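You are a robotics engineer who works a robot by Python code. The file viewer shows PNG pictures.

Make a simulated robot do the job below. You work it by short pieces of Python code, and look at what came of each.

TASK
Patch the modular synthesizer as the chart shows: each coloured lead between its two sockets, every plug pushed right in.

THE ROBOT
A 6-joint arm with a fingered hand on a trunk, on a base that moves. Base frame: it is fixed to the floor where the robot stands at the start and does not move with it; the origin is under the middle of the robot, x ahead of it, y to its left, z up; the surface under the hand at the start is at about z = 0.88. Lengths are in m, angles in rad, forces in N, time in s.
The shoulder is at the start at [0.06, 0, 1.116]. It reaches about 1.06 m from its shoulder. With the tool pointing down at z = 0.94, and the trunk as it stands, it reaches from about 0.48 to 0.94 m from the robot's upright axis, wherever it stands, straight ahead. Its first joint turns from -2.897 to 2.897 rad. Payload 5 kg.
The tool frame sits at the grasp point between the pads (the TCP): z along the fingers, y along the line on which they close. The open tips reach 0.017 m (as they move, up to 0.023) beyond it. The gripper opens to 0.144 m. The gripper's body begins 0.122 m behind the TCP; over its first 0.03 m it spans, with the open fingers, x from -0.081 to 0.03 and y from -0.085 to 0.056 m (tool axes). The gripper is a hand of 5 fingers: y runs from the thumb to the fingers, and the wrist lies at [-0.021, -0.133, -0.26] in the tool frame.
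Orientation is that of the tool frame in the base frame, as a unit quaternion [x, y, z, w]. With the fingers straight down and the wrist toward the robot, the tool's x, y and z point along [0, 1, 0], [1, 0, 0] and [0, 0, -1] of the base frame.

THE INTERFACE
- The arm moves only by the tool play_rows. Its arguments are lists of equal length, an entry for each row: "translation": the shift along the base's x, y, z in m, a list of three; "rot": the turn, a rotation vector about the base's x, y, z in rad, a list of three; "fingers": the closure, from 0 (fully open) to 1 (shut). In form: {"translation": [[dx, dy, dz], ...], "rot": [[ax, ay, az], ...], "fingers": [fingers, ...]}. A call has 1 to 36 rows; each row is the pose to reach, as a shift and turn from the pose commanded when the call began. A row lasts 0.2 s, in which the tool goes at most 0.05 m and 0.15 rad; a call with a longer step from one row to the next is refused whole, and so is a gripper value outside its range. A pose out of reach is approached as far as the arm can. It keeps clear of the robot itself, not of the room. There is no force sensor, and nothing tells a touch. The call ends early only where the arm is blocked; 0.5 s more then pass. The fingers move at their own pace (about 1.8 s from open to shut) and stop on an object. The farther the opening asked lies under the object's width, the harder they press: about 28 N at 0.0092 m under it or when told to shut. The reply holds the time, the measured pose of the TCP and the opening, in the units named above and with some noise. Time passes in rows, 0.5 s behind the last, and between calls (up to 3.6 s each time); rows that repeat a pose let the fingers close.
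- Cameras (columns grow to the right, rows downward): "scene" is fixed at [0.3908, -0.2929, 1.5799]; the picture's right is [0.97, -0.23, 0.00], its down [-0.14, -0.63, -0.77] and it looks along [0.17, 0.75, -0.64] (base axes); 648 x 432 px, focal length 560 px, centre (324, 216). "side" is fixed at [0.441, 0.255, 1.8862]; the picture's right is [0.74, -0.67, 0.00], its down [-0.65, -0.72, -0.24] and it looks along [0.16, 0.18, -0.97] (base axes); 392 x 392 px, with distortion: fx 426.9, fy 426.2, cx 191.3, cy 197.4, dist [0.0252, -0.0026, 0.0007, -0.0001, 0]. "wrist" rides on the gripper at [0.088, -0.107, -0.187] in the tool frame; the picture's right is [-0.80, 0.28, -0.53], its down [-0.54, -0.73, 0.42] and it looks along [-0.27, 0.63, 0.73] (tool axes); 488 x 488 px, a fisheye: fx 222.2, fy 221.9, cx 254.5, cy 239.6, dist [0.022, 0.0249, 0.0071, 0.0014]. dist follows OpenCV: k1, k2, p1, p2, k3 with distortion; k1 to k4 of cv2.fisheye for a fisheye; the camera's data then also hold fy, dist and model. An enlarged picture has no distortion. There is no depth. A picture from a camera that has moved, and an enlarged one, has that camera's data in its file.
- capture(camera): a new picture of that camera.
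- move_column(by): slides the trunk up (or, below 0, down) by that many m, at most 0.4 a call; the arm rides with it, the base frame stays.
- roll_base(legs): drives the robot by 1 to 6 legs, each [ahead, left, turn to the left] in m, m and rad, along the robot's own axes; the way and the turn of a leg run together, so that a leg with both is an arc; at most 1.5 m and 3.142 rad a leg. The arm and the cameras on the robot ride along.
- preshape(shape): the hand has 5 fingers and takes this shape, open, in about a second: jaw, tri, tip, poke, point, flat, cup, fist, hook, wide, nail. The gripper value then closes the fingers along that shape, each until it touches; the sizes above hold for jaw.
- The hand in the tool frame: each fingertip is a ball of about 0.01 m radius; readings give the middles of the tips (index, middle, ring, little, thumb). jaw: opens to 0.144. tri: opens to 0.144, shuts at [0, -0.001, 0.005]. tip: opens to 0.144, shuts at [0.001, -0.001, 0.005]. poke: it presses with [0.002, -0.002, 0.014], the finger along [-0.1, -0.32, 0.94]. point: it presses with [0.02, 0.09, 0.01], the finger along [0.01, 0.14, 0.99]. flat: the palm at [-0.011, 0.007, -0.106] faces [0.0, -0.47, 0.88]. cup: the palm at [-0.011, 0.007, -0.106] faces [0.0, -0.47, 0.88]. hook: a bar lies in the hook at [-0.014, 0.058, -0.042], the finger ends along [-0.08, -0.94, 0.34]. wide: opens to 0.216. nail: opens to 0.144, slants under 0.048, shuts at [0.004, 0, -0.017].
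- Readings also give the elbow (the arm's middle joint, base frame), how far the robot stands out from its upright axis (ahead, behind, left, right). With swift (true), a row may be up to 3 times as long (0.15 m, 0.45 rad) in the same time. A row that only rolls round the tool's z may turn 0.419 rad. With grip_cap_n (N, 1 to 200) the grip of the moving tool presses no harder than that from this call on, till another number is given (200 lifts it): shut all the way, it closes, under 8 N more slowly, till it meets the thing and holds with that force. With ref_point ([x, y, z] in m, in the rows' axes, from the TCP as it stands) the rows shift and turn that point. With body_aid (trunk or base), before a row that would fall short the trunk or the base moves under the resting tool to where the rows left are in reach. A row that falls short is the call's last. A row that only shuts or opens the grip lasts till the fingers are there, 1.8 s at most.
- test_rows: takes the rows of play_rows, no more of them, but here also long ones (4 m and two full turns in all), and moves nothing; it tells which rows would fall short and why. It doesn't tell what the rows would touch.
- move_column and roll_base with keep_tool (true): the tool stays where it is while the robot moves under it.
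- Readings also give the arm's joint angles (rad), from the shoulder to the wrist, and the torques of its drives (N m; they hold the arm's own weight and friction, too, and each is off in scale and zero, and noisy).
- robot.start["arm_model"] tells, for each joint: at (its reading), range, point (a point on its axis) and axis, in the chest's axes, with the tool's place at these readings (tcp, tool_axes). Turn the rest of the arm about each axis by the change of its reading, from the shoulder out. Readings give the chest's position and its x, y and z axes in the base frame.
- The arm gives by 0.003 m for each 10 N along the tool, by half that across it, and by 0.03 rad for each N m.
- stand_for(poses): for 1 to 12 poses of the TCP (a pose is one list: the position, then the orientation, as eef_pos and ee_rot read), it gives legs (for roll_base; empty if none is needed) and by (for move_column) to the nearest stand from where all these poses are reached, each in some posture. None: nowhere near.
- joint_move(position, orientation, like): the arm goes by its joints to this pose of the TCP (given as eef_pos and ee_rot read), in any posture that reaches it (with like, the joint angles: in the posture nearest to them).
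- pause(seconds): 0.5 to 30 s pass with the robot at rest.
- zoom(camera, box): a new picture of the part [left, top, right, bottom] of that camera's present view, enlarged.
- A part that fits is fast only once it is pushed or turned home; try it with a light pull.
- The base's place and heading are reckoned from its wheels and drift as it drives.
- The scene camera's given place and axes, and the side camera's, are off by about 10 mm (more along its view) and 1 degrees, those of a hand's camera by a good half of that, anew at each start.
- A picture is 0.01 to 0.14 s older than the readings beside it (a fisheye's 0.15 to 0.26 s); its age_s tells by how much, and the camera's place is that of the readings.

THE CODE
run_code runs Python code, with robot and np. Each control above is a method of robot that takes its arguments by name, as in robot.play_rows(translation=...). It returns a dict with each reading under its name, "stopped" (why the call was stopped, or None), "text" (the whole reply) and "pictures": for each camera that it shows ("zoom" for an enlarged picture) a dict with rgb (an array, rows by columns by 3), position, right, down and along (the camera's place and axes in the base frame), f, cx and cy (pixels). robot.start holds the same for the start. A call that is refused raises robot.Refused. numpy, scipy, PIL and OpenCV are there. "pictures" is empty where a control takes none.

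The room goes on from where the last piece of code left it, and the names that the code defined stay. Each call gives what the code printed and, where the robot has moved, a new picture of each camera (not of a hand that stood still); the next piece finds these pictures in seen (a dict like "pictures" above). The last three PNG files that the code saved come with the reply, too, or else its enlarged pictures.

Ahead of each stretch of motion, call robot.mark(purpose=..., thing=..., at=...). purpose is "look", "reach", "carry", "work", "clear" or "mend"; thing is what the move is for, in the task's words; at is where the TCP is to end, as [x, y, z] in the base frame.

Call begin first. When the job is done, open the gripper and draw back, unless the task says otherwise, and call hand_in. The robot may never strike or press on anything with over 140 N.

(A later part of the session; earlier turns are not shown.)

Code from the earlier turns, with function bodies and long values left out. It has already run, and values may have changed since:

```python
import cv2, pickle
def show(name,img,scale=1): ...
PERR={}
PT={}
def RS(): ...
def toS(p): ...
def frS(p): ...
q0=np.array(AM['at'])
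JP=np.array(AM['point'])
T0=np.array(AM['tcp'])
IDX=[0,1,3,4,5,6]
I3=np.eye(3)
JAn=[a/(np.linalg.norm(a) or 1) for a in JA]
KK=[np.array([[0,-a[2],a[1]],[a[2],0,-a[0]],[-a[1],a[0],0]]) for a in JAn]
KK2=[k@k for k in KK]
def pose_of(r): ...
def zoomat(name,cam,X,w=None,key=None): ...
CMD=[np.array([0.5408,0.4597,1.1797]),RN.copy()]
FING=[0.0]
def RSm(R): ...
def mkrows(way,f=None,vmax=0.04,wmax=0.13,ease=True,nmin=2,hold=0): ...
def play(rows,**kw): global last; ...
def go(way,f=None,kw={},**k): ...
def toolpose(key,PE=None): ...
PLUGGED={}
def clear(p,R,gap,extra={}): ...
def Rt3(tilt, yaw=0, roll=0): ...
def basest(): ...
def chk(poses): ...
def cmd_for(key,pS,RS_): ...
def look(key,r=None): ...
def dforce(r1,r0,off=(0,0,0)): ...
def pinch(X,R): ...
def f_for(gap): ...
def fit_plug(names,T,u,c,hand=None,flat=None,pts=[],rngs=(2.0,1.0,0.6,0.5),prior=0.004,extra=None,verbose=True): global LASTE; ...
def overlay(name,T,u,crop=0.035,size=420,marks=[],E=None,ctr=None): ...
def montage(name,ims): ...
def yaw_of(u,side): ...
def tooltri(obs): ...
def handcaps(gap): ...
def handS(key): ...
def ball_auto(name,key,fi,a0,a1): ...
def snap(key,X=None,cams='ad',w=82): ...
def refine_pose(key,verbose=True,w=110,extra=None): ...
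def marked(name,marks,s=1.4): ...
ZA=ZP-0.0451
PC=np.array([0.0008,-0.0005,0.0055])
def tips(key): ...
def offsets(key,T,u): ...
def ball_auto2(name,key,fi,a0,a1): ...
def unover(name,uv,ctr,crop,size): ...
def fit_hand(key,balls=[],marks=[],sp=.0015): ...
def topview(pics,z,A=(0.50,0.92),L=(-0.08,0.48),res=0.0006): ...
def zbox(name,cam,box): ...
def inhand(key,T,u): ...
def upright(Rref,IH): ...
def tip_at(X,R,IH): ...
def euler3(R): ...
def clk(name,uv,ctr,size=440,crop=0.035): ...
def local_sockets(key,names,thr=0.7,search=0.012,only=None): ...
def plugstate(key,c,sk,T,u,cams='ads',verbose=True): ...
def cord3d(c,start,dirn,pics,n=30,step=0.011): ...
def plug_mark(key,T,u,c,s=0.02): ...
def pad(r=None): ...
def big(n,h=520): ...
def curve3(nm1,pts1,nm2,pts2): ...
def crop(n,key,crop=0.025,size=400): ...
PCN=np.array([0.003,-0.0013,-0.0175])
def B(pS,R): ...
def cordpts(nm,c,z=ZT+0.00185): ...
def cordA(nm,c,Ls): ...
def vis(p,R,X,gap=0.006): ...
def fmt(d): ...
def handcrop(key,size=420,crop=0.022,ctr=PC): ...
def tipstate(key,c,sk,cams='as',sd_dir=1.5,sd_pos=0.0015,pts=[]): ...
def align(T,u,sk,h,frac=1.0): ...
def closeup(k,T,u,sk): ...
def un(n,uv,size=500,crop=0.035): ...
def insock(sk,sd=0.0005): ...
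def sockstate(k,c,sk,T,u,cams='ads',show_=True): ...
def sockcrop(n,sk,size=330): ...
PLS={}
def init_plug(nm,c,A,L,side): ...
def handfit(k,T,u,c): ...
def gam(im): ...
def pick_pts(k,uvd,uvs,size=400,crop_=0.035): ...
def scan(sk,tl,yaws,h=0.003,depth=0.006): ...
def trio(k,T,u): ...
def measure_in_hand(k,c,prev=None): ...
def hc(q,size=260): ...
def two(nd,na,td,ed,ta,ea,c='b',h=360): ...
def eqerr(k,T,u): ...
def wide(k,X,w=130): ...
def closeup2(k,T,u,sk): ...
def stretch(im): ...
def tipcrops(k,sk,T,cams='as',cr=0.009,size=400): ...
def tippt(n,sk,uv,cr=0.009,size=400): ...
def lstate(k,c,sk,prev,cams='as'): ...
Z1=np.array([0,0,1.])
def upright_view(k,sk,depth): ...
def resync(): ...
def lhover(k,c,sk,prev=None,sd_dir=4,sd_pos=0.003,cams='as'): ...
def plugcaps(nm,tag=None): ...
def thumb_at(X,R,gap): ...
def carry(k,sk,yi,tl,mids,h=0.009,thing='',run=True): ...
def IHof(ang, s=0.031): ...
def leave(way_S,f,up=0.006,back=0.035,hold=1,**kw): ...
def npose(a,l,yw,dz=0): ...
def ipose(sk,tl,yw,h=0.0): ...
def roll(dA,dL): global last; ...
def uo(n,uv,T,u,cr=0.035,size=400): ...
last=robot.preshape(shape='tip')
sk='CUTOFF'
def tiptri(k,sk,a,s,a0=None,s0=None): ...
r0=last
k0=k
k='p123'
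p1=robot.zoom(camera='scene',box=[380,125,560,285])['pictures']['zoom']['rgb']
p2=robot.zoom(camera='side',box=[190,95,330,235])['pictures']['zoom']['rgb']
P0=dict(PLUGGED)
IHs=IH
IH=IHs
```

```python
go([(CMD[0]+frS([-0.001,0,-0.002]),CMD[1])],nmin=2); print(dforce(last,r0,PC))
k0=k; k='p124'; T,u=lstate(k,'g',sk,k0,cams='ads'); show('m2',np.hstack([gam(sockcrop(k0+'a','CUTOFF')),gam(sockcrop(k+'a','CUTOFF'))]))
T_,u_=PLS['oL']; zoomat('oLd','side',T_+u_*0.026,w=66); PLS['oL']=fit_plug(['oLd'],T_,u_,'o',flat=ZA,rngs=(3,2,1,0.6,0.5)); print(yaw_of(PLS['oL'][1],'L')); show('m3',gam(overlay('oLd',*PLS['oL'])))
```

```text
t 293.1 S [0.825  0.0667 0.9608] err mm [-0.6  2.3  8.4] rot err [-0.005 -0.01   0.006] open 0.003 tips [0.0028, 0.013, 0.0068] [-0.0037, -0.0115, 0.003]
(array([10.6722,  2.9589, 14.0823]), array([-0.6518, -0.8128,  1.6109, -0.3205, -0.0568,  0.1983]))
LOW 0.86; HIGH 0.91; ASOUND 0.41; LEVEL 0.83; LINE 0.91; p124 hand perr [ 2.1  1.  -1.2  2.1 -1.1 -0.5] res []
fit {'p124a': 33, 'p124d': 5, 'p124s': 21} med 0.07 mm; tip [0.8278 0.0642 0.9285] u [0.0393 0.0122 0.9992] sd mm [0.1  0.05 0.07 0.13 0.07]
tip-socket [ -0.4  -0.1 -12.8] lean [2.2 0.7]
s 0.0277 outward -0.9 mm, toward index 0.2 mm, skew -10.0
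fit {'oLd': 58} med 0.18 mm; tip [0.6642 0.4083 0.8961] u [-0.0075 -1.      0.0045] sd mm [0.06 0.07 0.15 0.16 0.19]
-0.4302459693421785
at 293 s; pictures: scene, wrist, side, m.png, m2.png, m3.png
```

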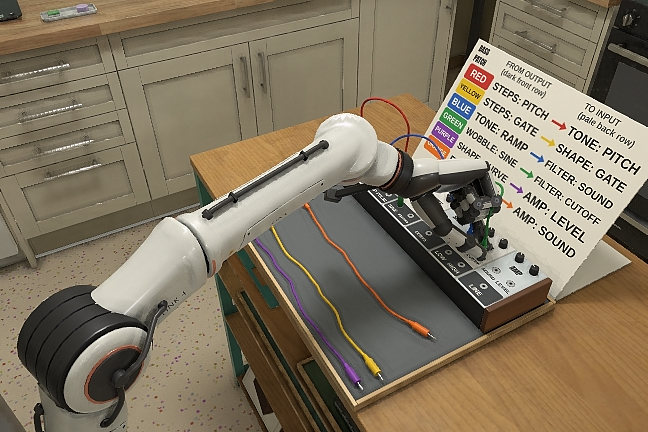

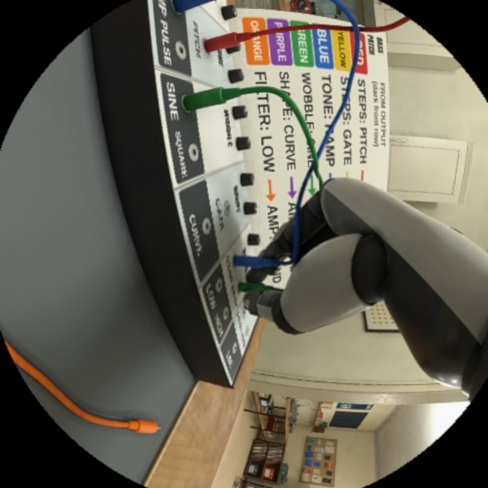

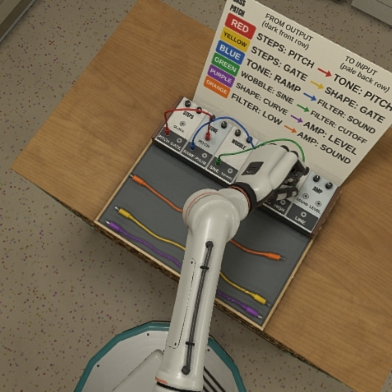

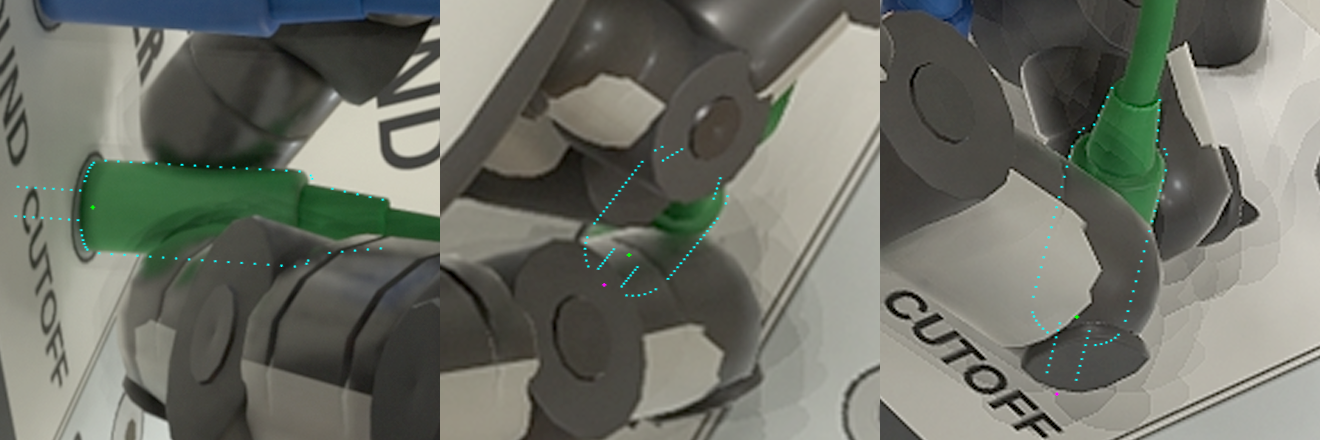

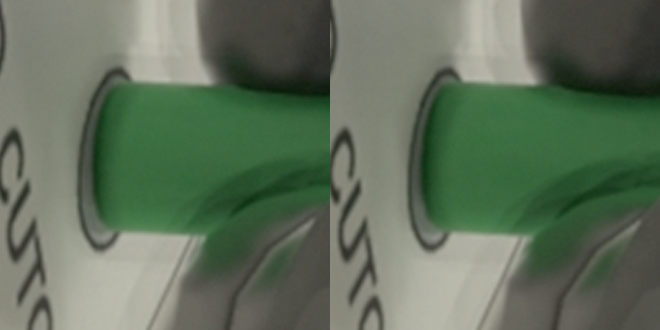

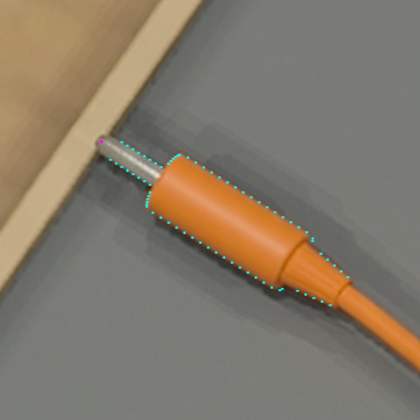

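```python
p0,R0=pose_of(last); p0=toS(p0); Rs=RS().T@R0
T,u=PLS['oL']; X=toS(T+u*0.027); pn,Rn=npose(X[0]-0.001,X[1]+0.001,0,0.020)
way=[(p0+[-0.001,0.010,0.030],Rs),(p0+[-0.012,0.042,0.092],Rs),(np.array([0.745,0.17,1.10]),Rt3(-28,12,0)),(np.array([0.675,0.30,1.04]),Rt3(-8,2,0)),(pn+[-0.004,-0.01,0.075],Rn)]
chk(way)
for p_,R_ in way: print(fmt({a:b for a,b in clear(p_,R_,0.018).items() if b[0]<25}))
fo=f_for(0.019); rows=mkrows([B(*w_) for w_ in way],f=fo,vmax=0.036)
rows['translation']=[frS([0,0,0.006]).tolist(),frS([0,0.002,0.014]).tolist()]+rows['translation']; rows['rot']=[[0,0,0]]*2+rows['rot']; rows['fingers']=[fo]*len(rows['rot']); print(np.round(toS(np.array(rows['translation'][:4])),4))
robot.mark(purpose='clear',thing='green lead at CUTOFF',at=[float(x) for x in frS(way[2][0])])
n1=7; r1={a:b[:] for a,b in rows.items()}
play(rows,grip_cap_n=5)
zoomat('chk','scene',PT['CUTOFF']); zoomat('chk2','scene',PT['SINE']); show('m2',np.hstack([sockcrop('chk','CUTOFF'),sockcrop('chk','FSOUND'),sockcrop('chk2','SINE')]))
```

```text
[0.824 0.077 0.991] [-0.46  0.35  0.96 -0.71  1.49  0.03] err 0.0 sv 0.066
[0.813 0.109 1.053] [-0.52  0.48  0.6  -0.87  1.8  -0.11] err 0.0001 sv 0.036
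[0.745 0.17  1.1  ] [-0.55  0.54  0.33 -0.93  2.26 -0.11] err 0.0174 sv 0.008
[0.675 0.3   1.04 ] [-0.7   0.13  1.14 -0.47  1.65  0.66] err 0.0066 sv 0.013
[0.66  0.369 0.979] [-0.8   0.06  1.42 -0.28  1.29  0.94] err 0.0 sv 0.08
FSOUND:11.5(i1) CUTOFF:10.2(t10)




[[ 0.      0.      0.006 ]
 [-0.      0.002   0.014 ]
 [-0.0007  0.0052  0.0163]
 [-0.0033  0.0173  0.0482]]
t 296.9 S [0.6555 0.3689 0.9785] err mm [-4.7 -0.4 -0.7] rot err [-0.006  0.001  0.001] open 0.0192 tips [0.0008, 0.0193, 0.0063] [-0.0001, -0.0196, 0.0037]
at 297 s; pictures: scene, wrist, side, m2.png
```

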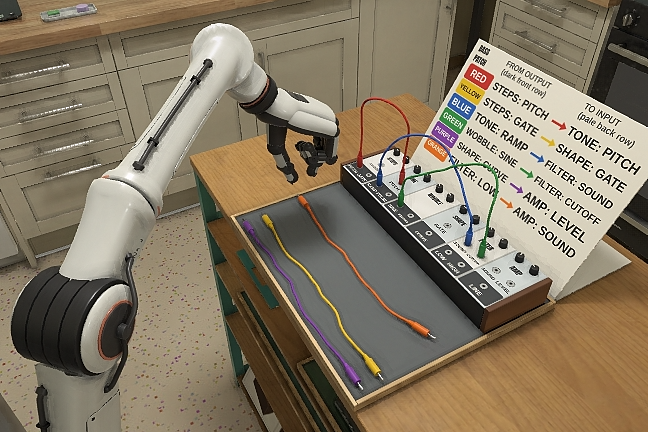

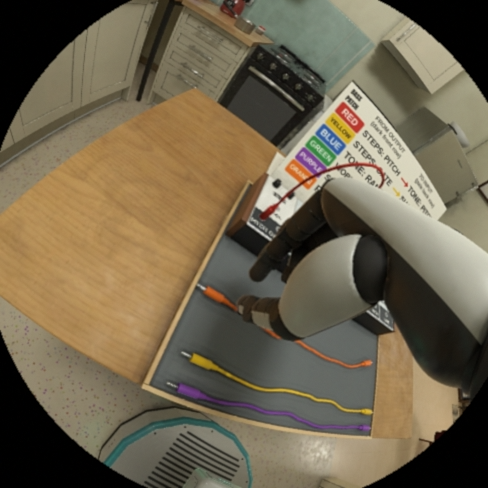

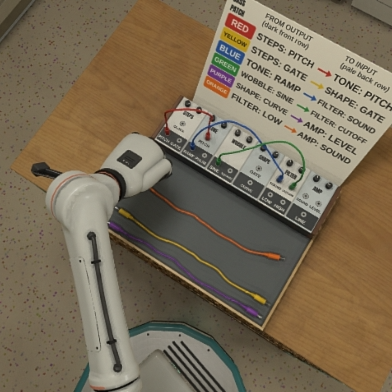

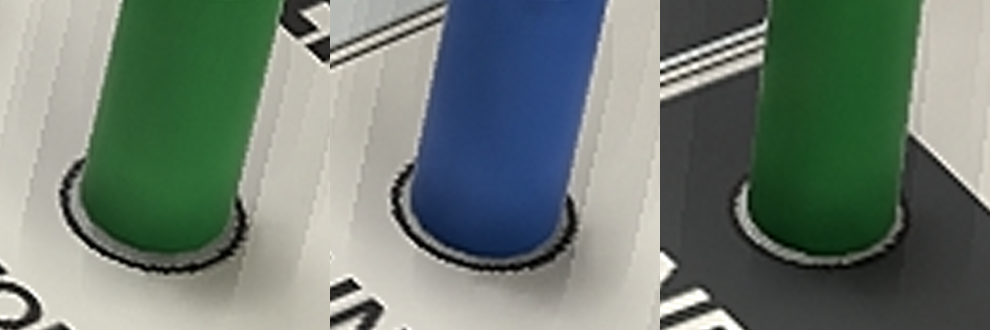

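```python
print(euler3(Rs),basest(),last['joint angles'],last['chest position'])
def depth(sk,c):
    zoomat('q_s','scene',PT[sk]+[0,0,0.015]); zoomat('q_d','side',PT[sk]+[0,0,0.015],w=66)
    T_,u_=fit_plug(['q_s','q_d'],PT[sk]-[0,0,0.013],Z1,c,rngs=(1.5,1,0.6,0.5),prior=0.003,extra=insock(sk,0.0003),verbose=False)
    print(sk,np.round(toS(T_-PT[sk])*1000,2),np.round(np.degrees(toS(u_)[:2]),1)); return sockcrop('q_s',sk,size=300)
ims=[depth(s_,c) for s_,c in PLUGGED.items()]; show('m',np.vstack([np.hstack(ims[:3]),np.hstack(ims[3:6])]))
```

```text
[-44.3  20.3  -4.1] (np.float64(0.09925248881485929), np.float64(0.010376582484432585), np.float64(-0.27242979252960176), np.float64(0.7856)) [-1.042, 0.222, 0.0, 1.154, -0.906, 1.548, 0.33] [0.0928, 0.0367, 0.7856]
PITCHo [  0.46   0.73 -12.92] [-1.8 -2. ]
TPITCH [  0.54   0.45 -13.54] [-0.9 -1.3]
FSOUND [  0.3    0.21 -13.25] [-0.9 -0.2]
RAMP [  0.29   0.51 -12.88] [-0.7 -1.1]
SINE [  0.28   0.4  -13.12] [-0.1 -1.2]
CUTOFF [  0.98   0.81 -13.37] [-1.4 -0.9]
at 297 s; pictures: m.png
```

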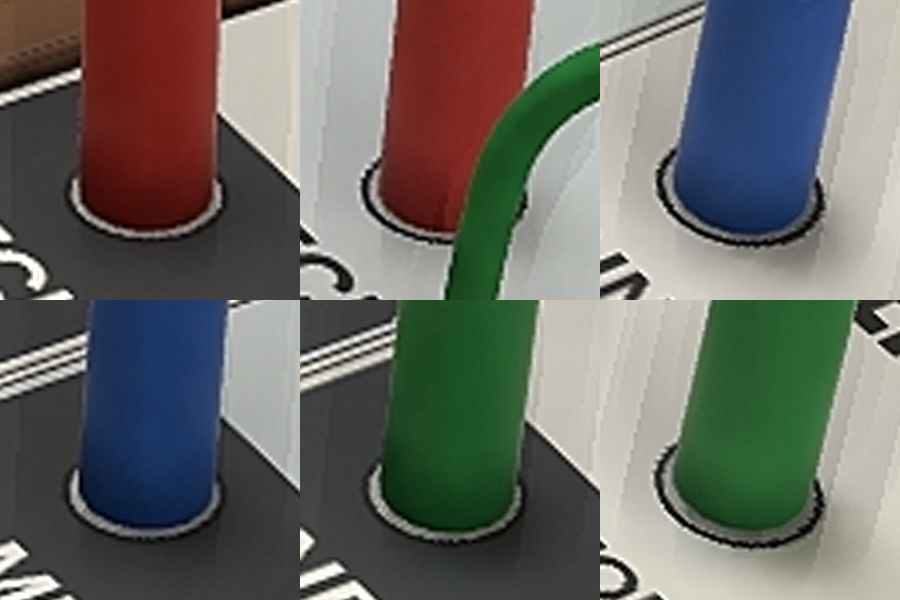

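```python
am=robot.start['arm_model']; R0=np.array(am['tool_axes']).T; print(T0,am['tcp'],q0,am['at'])
_T0,_R0,_q0=np.array(am['tcp']),R0.copy(),np.array(am['at'])
def fastfk(q):
    R=np.eye(3);t=np.zeros(3);pts=np.zeros((6,3));axs=np.zeros((6,3))
    for k,i in enumerate(IDX):
        pts[k]=R@JP[i]+t; axs[k]=R@JAn[i]; th=q[i]-_q0[i]
        Ri=I3+np.sin(th)*KK[i]+(1-np.cos(th))*KK2[i]
        t=R@(JP[i]-Ri@JP[i])+t; R=R@Ri
    return R@_T0+t,R@_R0,pts,axs
chk([(toS(pose_of(last)[0]),RS().T@pose_of(last)[1])]); print(last['joint angles'])
T,u=PLS['oL']; X=toS(T+u*0.027); pn,Rn=npose(X[0],X[1],0,0.020); chk([(pn,Rn),npose(0.664,0.435,0),(pinch([0.66,0.43,0.895],Rt3(25,0,0)),Rt3(25,0,0))])
```

```text
[0.4902 0.2648 0.0642] [0.4902, 0.2648, 0.0642] [-0.6878 -0.1833  0.      1.9251 -0.7899  1.094   0.595 ] [-0.68783, -0.18326, 0.0, 1.9251, -0.78994, 1.09397, 0.59498]
[0.656 0.369 0.978] [-1.04  0.22  1.16 -0.91  1.55  0.33] err 0.0 sv 0.08
[-1.042, 0.222, 0.0, 1.154, -0.906, 1.548, 0.33]
[0.665 0.378 0.904] [-1.04  0.21  1.35 -0.86  1.33  0.5 ] err 0.0001 sv 0.081
[0.665 0.432 0.884] [-1.11  0.33  1.25 -0.9   1.36  0.57] err 0.0 sv 0.086
[0.66  0.427 0.9  ] [-0.96  0.08  1.61 -0.4   0.83  0.71] err 0.0 sv 0.088
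at 297 s; pictures: none, as the robot has not moved
```

```python
robot.mark(purpose='reach',thing='orange lead, left plug',at=[float(x) for x in frS(pn-[0,0,0.02])])
def shape(s):
    global last
    last=robot.preshape(shape=s); FING[0]=0
def cmd_rel(pS,R):
    """command for a wanted pose, using the present reading-minus-command offset"""
    p,Rr=pose_of(last); return frS(pS)+(CMD[0]-p), RSm(R)@Rr.T@CMD[1]
shape('nail'); fo=f_for(0.0185)
go([cmd_rel(pn+[0,0,0.02],Rn),cmd_rel(pn,Rn)],f=fo,nmin=9,hold=1)
def view(k,Xb,prev=None,w=110):
    if prev: PERR[k]=PERR[prev].copy()
    look(k); zoomat(k+'a','wrist',Xb,w=w,key=k); zoomat(k+'s','scene',Xb); zoomat(k+'d','side',Xb,w=66)
k='p125'; view(k,T+u*0.026); refine_pose(k)
T,u=fit_plug([k+'s','oLd'],T,u,'o',flat=ZA,rngs=(2,1,0.6,0.5),prior=0.002)
mk_=plug_mark(k,T,u,'o'); mk2=plug_mark(k,*PLS['yL'],'y'); mk_=plug_mark(k,T,u,'o'); fit_hand(k,[(k+'s',4,-40,100)],[mk_]); print([toS(x) for x in tips(k)]); trio(k,T,u)
```

```text
t 300.2 S [0.6673 0.3798 0.9069] err mm [-2.4  0.7  2.4] rot err [-0.003  0.     0.003] open 0.0206 tips [0.0051, 0.0206, -0.0153] [0.0031, -0.0222, -0.0171]
no sockets
fit {'p125s': 50, 'oLd': 58} med 0.13 mm; tip [0.6642 0.4083 0.8963] u [-0.0125 -0.9998  0.015 ] sd mm [0.06 0.09 0.14 0.17 0.14]
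p125 hand perr [-0.2 -0.4 -0.7 -0.3  1.  -0.1] res [-1.9  1.  -0.5  0.7]
[array([0.6891, 0.3841, 0.9188]), array([0.6463, 0.3819, 0.9206])]
at 300 s; pictures: scene, wrist, side, m.png
```

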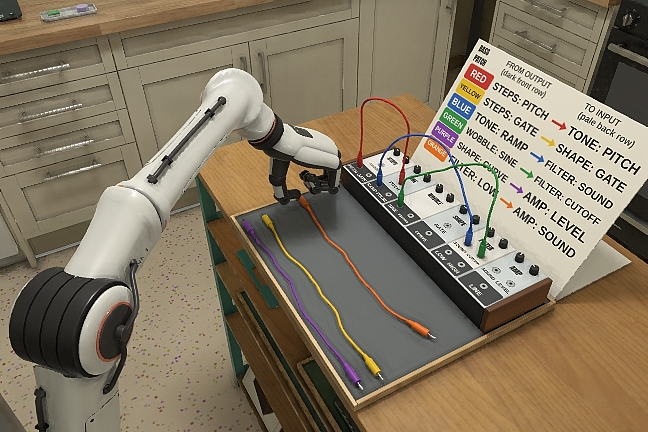

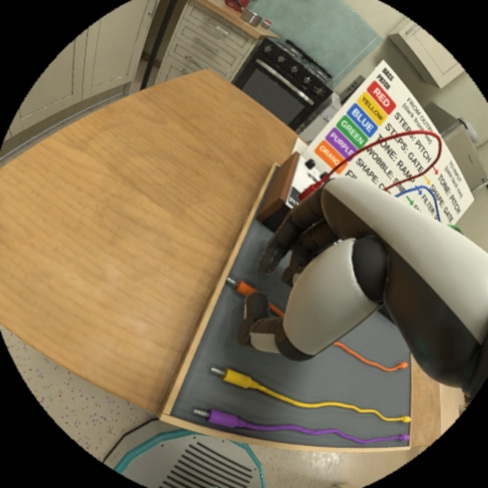

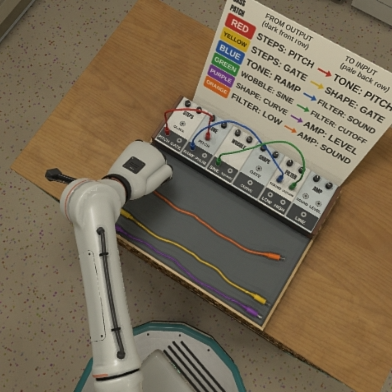

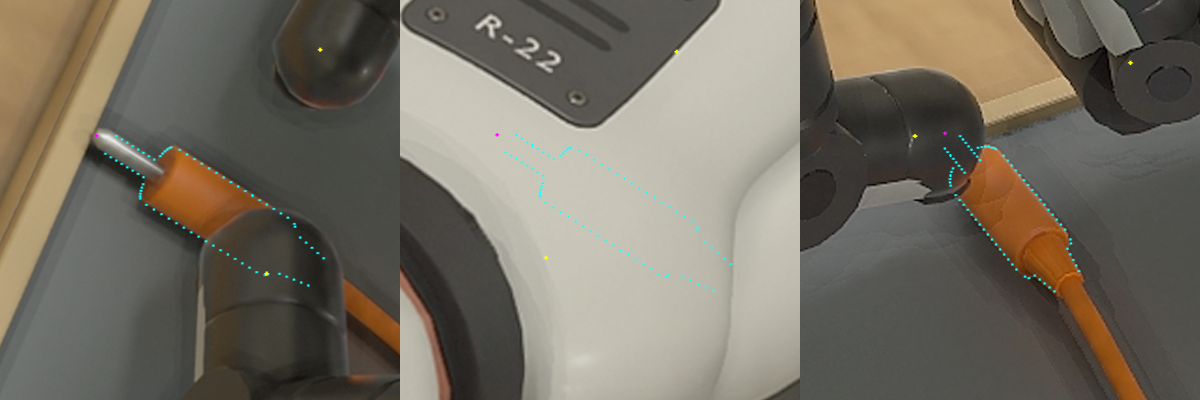

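```python
X=toS(T+u*0.027); pn,Rn=npose(X[0],X[1],-0.5,-0.0003); r0=last
go([cmd_for(k,pn+[0,0,0.009],Rn),cmd_for(k,pn,Rn)],nmin=5); print(dforce(last,r0,PCN))
play(dict(translation=[[0,0,0]]*2,rot=[[0,0,0]]*2,fingers=[1.0]*2),grip_cap_n=5); print('pad',pad())
for i in range(2):
    if pad()>0.029: play(dict(translation=[[0,0,0]],rot=[[0,0,0]],fingers=[1.0])); print('pad',pad())
if 0.024<pad()<0.0295:
    c0=CMD[0].copy(); robot.mark(purpose='carry',thing='orange lead, left plug onto the tray rim for a square grip',at=[float(x) for x in c0+frS([0,0.0505,0.003])])
    tr=[[0,0,0.007],[0,0.004,0.012],[0,0.02,0.013],[0,0.038,0.013],[0,0.049,0.010],[0,0.0505,0.0045],[0,0.0505,0.003]]
    play(dict(translation=[frS(x).tolist() for x in tr],rot=[[0,0,0]]*len(tr),fingers=[1.0]*len(tr))); print('pad',pad())
    T=T+frS([0,0.0505,0.001])
view('p126',T+u*0.026,prev=k); k='p126'
T,u=fit_plug([k+'s',k+'a'],T,u,'o',hand=None,rngs=(3,2,1,0.6,0.5),prior=0.003); trio(k,T,u)
```

```text
t 301.5 S [0.6632 0.3786 0.8872] err mm [-3.1  0.4  3.3] rot err [-0.001 -0.003  0.007] open 0.0188 tips [0.0045, 0.0188, -0.0159] [0.0032, -0.0217, -0.0187]
(array([1.3456, 0.4924, 2.8663]), array([ 0.2536, -0.1989,  0.1099,  0.05  ,  0.0061,  0.0691]))
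t 303.2 S [0.6632 0.3786 0.8867] err mm [-3.1  0.4  2.8] rot err [-0.001 -0.003  0.007] open 0.0075 tips [0.0051, 0.0126, -0.0169] [0.0027, -0.0141, -0.0187]
pad 0.0267
t 304.9 S [0.6646 0.4284 0.8873] err mm [-1.8 -0.3  0.4] rot err [-0.004  0.001  0.007] open 0.0051 tips [0.0049, 0.0121, -0.0159] [0.0032, -0.0134, -0.0177]
pad 0.0255
fit {'p126s': 30, 'p126a': 38} med 0.11 mm; tip [0.6631 0.458  0.8928] u [ 0.0106 -0.9893  0.1455] sd mm [0.27 0.08 0.38 0.78 0.51]
at 305 s; pictures: scene, wrist, side, m.png
```

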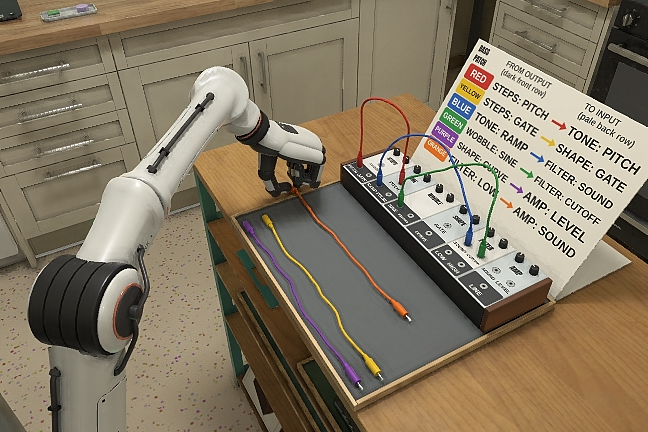

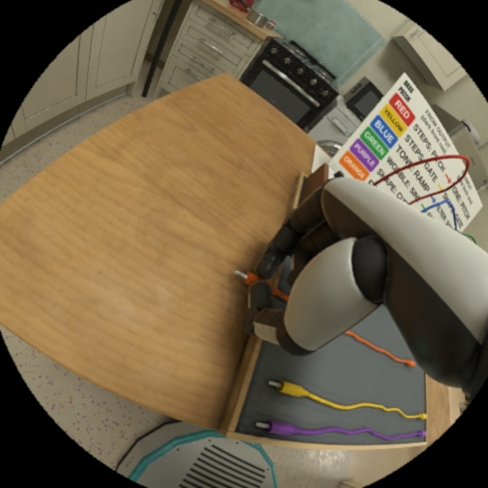

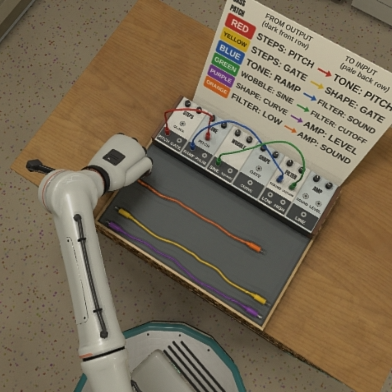

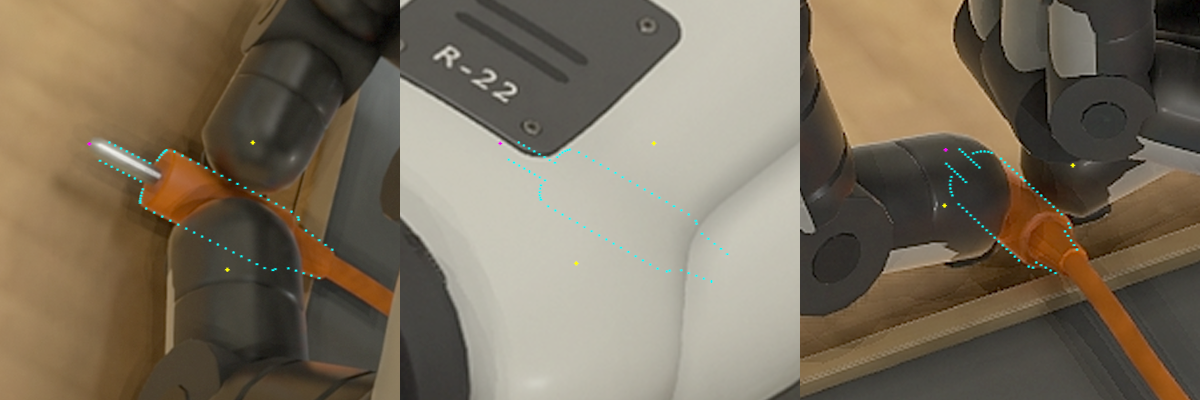

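```python
def unnail():
    fo=f_for(0.021)
    play(dict(translation=[[0,0,-0.0005],[0,0,0.0],[0,0,0.008],[0,0,0.025],[0,0,0.040]],rot=[[0,0,0]]*5,fingers=[f_for(0.016),fo,fo,f_for(0.035),f_for(0.05)]))
unnail()
Rg=Rt3(24,0,0); Xg=toS(T+u*0.031); ph=pinch([Xg[0],Xg[1],0.914],Rg)
robot.mark(purpose='reach',thing='orange lead, left plug (plugging grip)',at=[float(x) for x in frS(ph-[0,0,0.017])])
shape('tip'); fo=f_for(0.018)
go([cmd_for(k,ph+[0,0,0.008],Rt3(18,0,0)),cmd_for(k,ph,Rg)],f=fo,nmin=7,hold=2)
view('p127',T+u*0.026,prev=k,w=100); k='p127'
mk_=plug_mark(k,*PLS['yL'],'y'); fit_hand(k,[(k+'s',4,20,150)],[mk_])
T,u=fit_plug([k+'s',k+'a',k+'d'],T,u,'o',hand=handS(k),rngs=(3,2,1,0.6,0.5),prior=0.003); trio(k,T,u); print(yaw_of(u,'L'),np.degrees(np.arcsin(u[2])))
```

```text
t 307.4 S [0.664  0.4293 0.9266] err mm [-2.4  0.5 -0.3] rot err [-0.001  0.     0.007] open 0.044 tips [0.002, 0.0346, -0.0164] [0.0012, -0.0347, -0.0167]
t 310.7 S [0.6642 0.4259 0.9197] err mm [-2.3  0.6  0.7] rot err [-0.    -0.001 -0.001] open 0.0222 tips [0.0024, 0.0163, 0.0046] [0.0006, -0.0215, 0.0031]
p127 hand perr [ 0.2  1.2 -1.8  1.   0.2  0.4] res [ 0.2 -0.4 -0.1 -0.2]
fit {'p127s': 46, 'p127a': 38, 'p127d': 3} med 0.09 mm; tip [0.6636 0.4582 0.8898] u [ 0.0017 -0.9761  0.2175] sd mm [0.08 0.06 0.13 0.19 0.12]
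0.09798285500865758 12.561674167679762
at 311 s; pictures: scene, wrist, side, m.png
```

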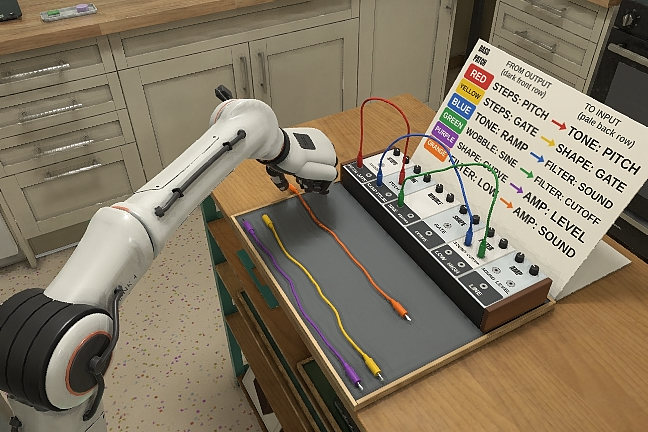

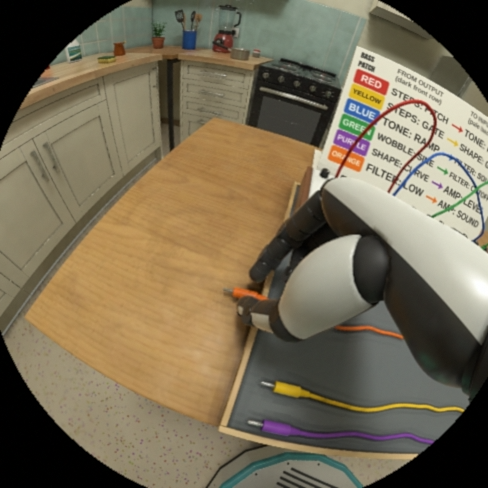

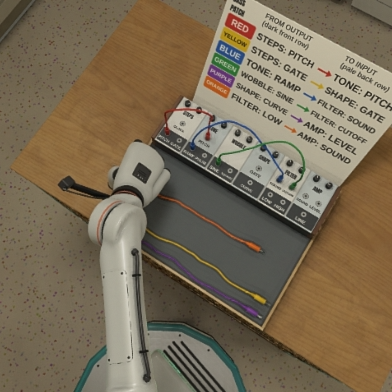

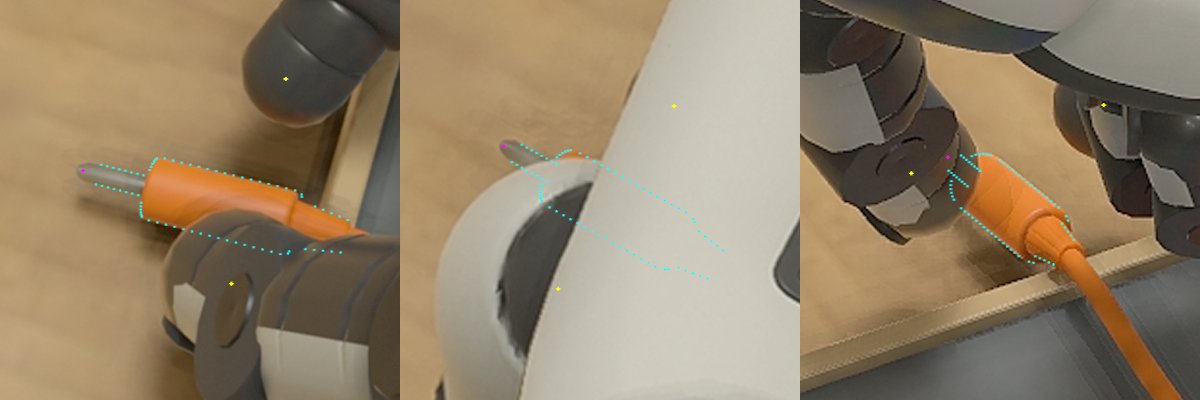

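```python
yw=yaw_of(u,'L'); Rg=Rt3(26,yw,0); pg=pinch(toS(T+u*0.032)+[0,0,-0.0008],Rg)
go([cmd_for(k,pg+[0,0,0.008],Rg),cmd_for(k,pg,Rg)],nmin=4,hold=0)
view('p128',T+u*0.028,prev=k,w=100); k='p128'; mk_=plug_mark(k,T,u,'o'); fit_hand(k,[(k+'s',4,20,150)],[mk_]); v,_,_=eqerr(k,T,u); trio(k,T,u)
```

```text
t 312.0 S [0.6642 0.4236 0.902 ] err mm [-1.7 -0.3  0.2] rot err [-0.004 -0.004  0.007] open 0.018 tips [0.0022, 0.0185, 0.0056] [0.0011, -0.0213, 0.0051]
p128 hand perr [ 1.4  0.2 -1.5 -0.1 -0.6  0.2] res [-2.1  0.3 -0.4  0.5]
s 0.0311 outward -2.0 mm, toward index 1.2 mm, skew -1.9
at 312 s; pictures: scene, wrist, side, m.png
```

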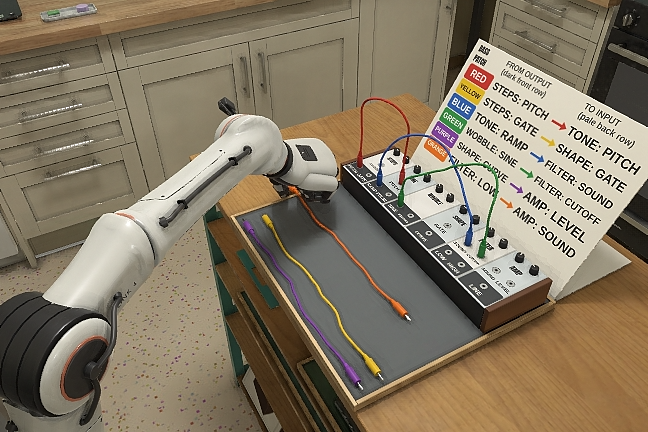

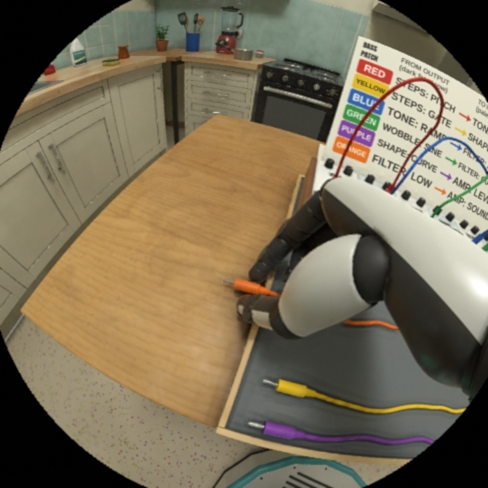

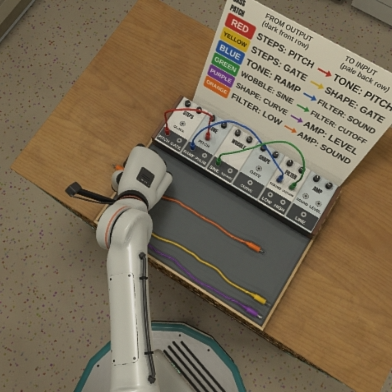

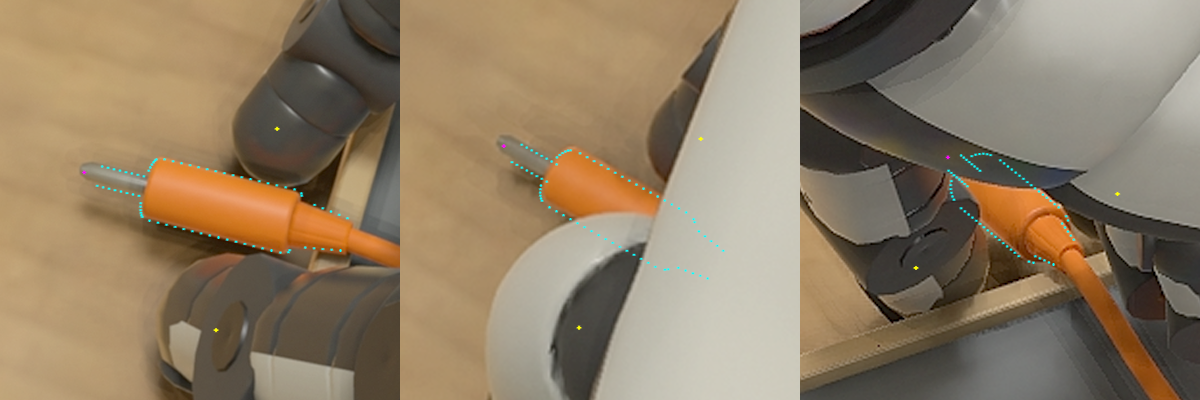

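```python
def grip(d=(0,0,0)):
    go([(CMD[0]+frS(d),CMD[1])],f=1.0,nmin=2,ease=False,kw=dict(grip_cap_n=6)); print('pad',pad())
p,R=toolpose(k); IH=inhand(k,T,u); IH=(IH[0]+np.array([0,-0.0015,0.0006]),IH[1]); print(IH)
grip([0.0005,0,0.0008]); sk='LOW'; pS=toS(p)
if pad()>0.0268:
    way=carry(k,sk,57,-52,[(pS+[0.0,-0.008,0.032],Rt3(20,4,0)),(np.array([0.675,0.25,0.985]),Rt3(-12,32,0)),(np.array([0.73,0.135,1.01]),Rt3(-42,52,0))],h=0.010,thing='orange lead, first plug to LOW')
    k='p129'; T,u=lhover(k,'o',sk,prev='p128',cams='ads',sd_dir=5,sd_pos=0.004)
```

```text
(array([ 0.0271, -0.0015,  0.0248]), array([-0.7817, -0.0045, -0.6236]))
t 313.7 S [0.6623 0.4231 0.9031] err mm [-4.1 -0.8  0.5] rot err [-0.005 -0.003  0.008] open 0.0081 tips [0.0011, 0.0126, 0.0061] [-0.0003, -0.0154, 0.0047]
pad 0.028
[0.664 0.415 0.932] [-0.95  0.12  1.47 -0.42  1.    0.51] err 0.0 sv 0.088
[0.675 0.25  0.985] [-0.78  0.02  1.39 -0.51  1.26 -0.45] err 0.0 sv 0.097
[0.73  0.135 1.01 ] [-0.63 -0.15  1.63 -0.43  0.86 -0.95] err 0.0 sv 0.082
[0.779 0.105 1.002] [-0.54 -0.12  1.69 -0.29  0.61 -1.14] err 0.0001 sv 0.06
[0.787 0.1   0.988] [-0.52 -0.11  1.71 -0.25  0.57 -1.15] err 0.0 sv 0.057
[-51.4  57.    0.3]
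 | tip [0.66  0.449 0.918]
 | tip [0.662 0.267 0.955]
 | tip [0.726 0.136 0.973]
 | tip [0.78  0.102 0.965]
 | tip [0.788 0.097 0.951]
t 317.4 S [0.786  0.0996 0.9905] err mm [-3.2 -0.9  0.4] rot err [-0.007  0.001 -0.003] open 0.0069 tips [0.0011, 0.0126, 0.0061] [-0.0003, -0.0154, 0.0047]
pad 0.028
LOW 0.85; HIGH 0.9; SGATE 0.88; CURVE 0.93; ASOUND 0.84; LEVEL 0.79; LINE 0.93; p129 hand perr [ 2.4  1.1 -1.3  8.7  0.1  1.8] res []
fit {'p129a': 37, 'p129d': 0, 'p129s': 16} med 0.09 mm; tip [0.7901 0.0977 0.9529] u [0.0249 0.0357 0.9991] sd mm [0.35 0.08 0.13 0.29 0.26]
tip-socket mm [ 1.83  0.49 11.63] predicted [ 0.76  1.3  11.32] lean deg [1.4 2. ]
s 0.0321 outward -1.0 mm, toward index 1.1 mm, skew -1.6
at 317 s; pictures: scene, wrist, side, m.png, m2.png
```

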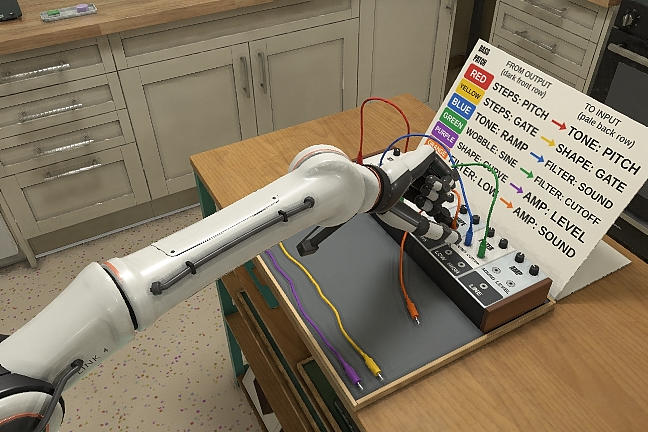

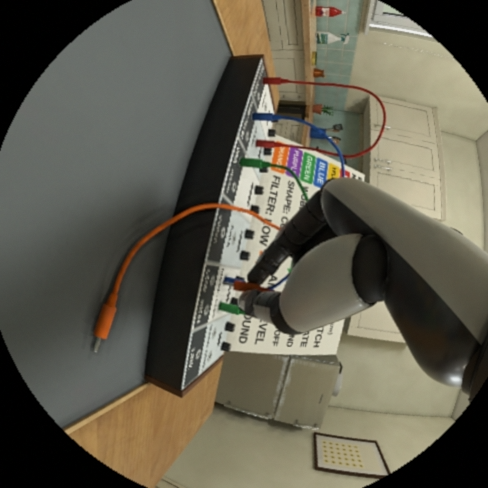

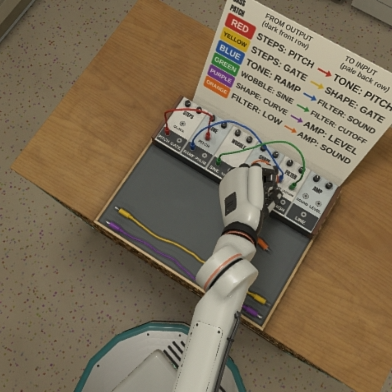

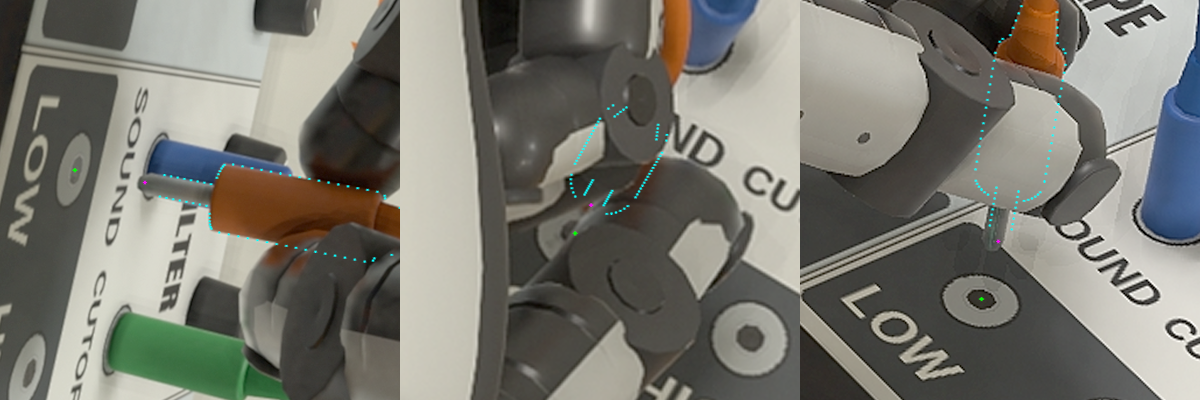

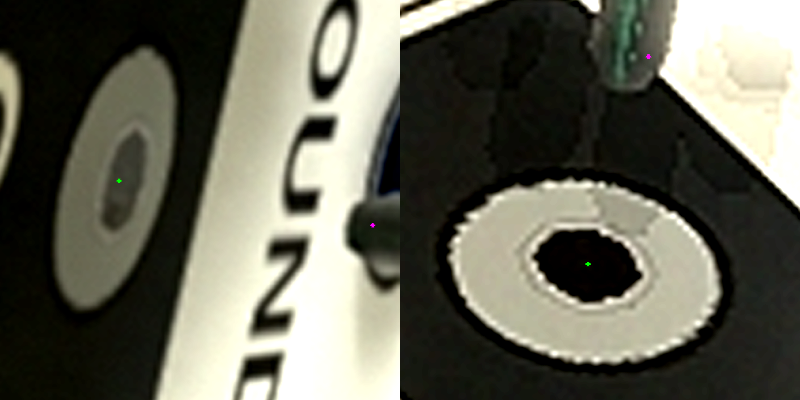

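```python
X=tiptri(k,sk,(351,224),(226,82),a0=(122,181)); T=X+u*0.001; IH=inhand(k,T,u)
go([align(T,u,sk,0.003)],nmin=3,hold=1)
k0=k; k='p130'; T,u=lhover(k,'o',sk,prev=k0,cams='ads')
```

```text
tip [ 0.6   0.38 10.84] reproj [-0.4  0.2] [-0.  -0.3]
t 318.5 S [0.7851 0.0976 0.9825] err mm [-2.5 -1.2  1.2] rot err [-0.005  0.004 -0.002] open 0.0074 tips [0.0011, 0.0126, 0.0061] [0.0014, -0.0151, 0.004]
LOW 0.82; HIGH 0.88; SGATE 0.86; CURVE 0.93; ASOUND 0.82; LEVEL 0.86; LINE 0.91; p130 hand perr [ 1.2  1.1 -0.3  5.   0.4  1.1] res []
fit {'p130a': 39, 'p130d': 0, 'p130s': 14} med 0.13 mm; tip [0.7902 0.0977 0.9444] u [0.0242 0.0037 0.9997] sd mm [0.28 0.07 0.11 0.23 0.23]
tip-socket mm [1.83 0.56 3.13] predicted [0.47 0.41 3.4 ] lean deg [1.4 0.2]
s 0.0317 outward 0.2 mm, toward index 1.6 mm, skew 1.1
at 319 s; pictures: scene, wrist, side, m.png, m2.png
```

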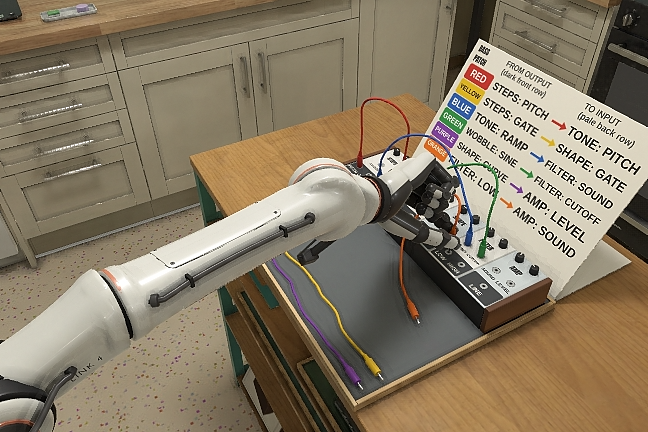

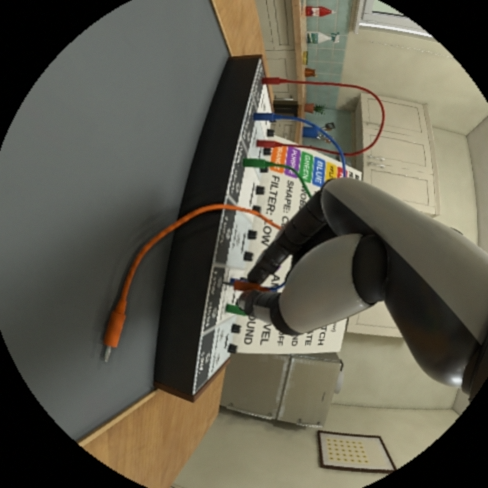

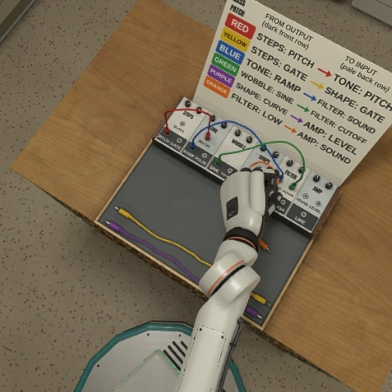

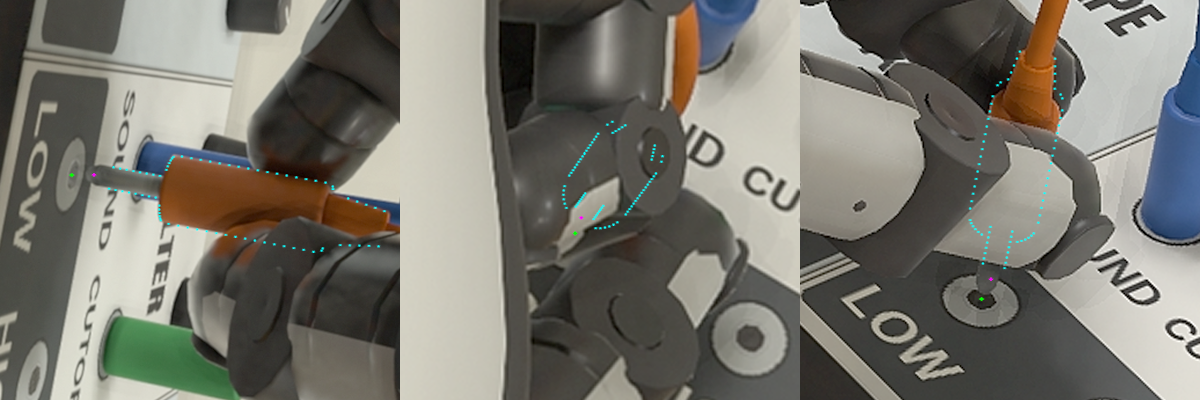

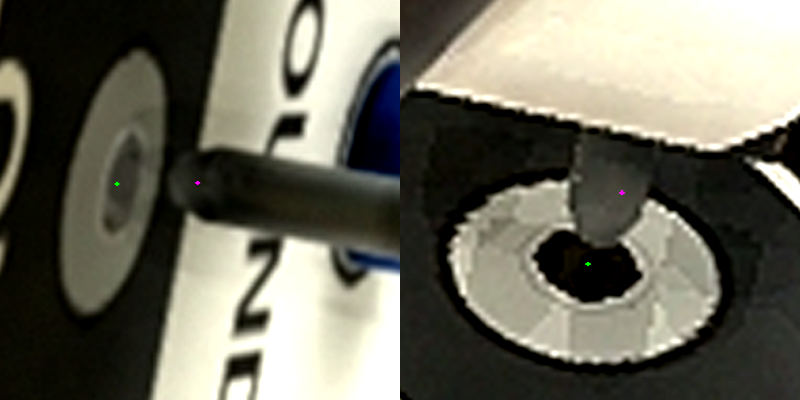

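```python
def feed(k,kn,c,sk,X,u,thing,push=0.0145):
    global IH,r0
    e=X-PT[sk]; h=e[2]; e[2]=0; r0=last; IH=inhand(k,X+u*0.001,u)
    robot.mark(purpose='work',thing=thing,at=[float(x) for x in CMD[0]-e-[0,0,0.02]])
    go([(CMD[0]-e*1.1-[0,0,0.0008],CMD[1]),(CMD[0]-e-[0,0,h+0.0075],CMD[1])],nmin=5); F=dforce(last,r0,PC)[0]; print(F)
    T,u=lstate(kn,c,sk,k,cams='ads'); d=toS(T-PT[sk])
    if d[2]<-0.0025 and F[2]<6:
        sh=-u*0.022; sh[2]=0
        go([(CMD[0]+sh*0.7-[0,0,0.003],CMD[1]),(CMD[0]+sh-[0,0,push],CMD[1])],nmin=6,kw=dict(grip_cap_n=19)); print(dforce(last,r0,PC)[0])
        T,u=lstate(kn+'b',c,sk,kn,cams='ads'); kn+='b'
    show('m2',np.hstack([gam(sockcrop(kn+'s',sk)),gam(sockcrop(kn+'a',sk))])); return kn,T,u
X=tiptri(k,sk,(170,180),(202,236),a0=(121,183))
k,T,u=feed(k,'p131','o',sk,X,u,'orange lead, first plug into LOW')
```

```text
tip [0.66 0.24 1.74] reproj [-1.7  1. ] [-0.1 -1.3]
t 320.0 S [0.7843 0.0982 0.9731] err mm [-2.6 -0.4  1. ] rot err [-0.005  0.004 -0.002] open 0.0078 tips [0.0011, 0.0126, 0.0061] [0.0002, -0.0145, 0.0038]
[1.0933 0.6533 2.1614]
HIGH 0.88; SGATE 0.81; CURVE 0.9; ASOUND 0.8; p131 hand perr [ 1.9  0.9 -1.1  5.  -1.8  0.7] res []
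fit {'p131a': 34, 'p131d': 0, 'p131s': 20} med 0.06 mm; tip [0.7883 0.0969 0.9381] u [0.0472 0.0231 0.9986] sd mm [0.13 0.05 0.06 0.13 0.14]
tip-socket [ 0.  -0.3 -3.1] lean [2.7 1.3]
s 0.0296 outward -0.0 mm, toward index 1.0 mm, skew 0.5
t 321.5 S [0.7839 0.0991 0.9654] err mm [-2.   1.1  7.8] rot err [-0.004 -0.009 -0.001] open 0.0095 tips [0.0033, 0.0124, 0.0048] [-0.0002, -0.0129, 0.0029]
[ 9.155   0.9694 11.1998]
HIGH 0.87; SGATE 0.75; CURVE 0.88; ASOUND 0.75; p131b hand perr [ 2.3 -0.5 -0.4  5.4 -2.5  1.2] res []
fit {'p131ba': 20, 'p131bd': 0, 'p131bs': 20} med 0.08 mm; tip [0.7881 0.0964 0.9315] u [0.0158 0.0669 0.9976] sd mm [0.13 0.08 0.12 0.13 0.17]
tip-socket [-0.3 -0.8 -9.8] lean [0.9 3.8]
s 0.0292 outward 0.6 mm, toward index 1.2 mm, skew -2.3
at 321 s; pictures: scene, wrist, side, m.png, m2.png
```

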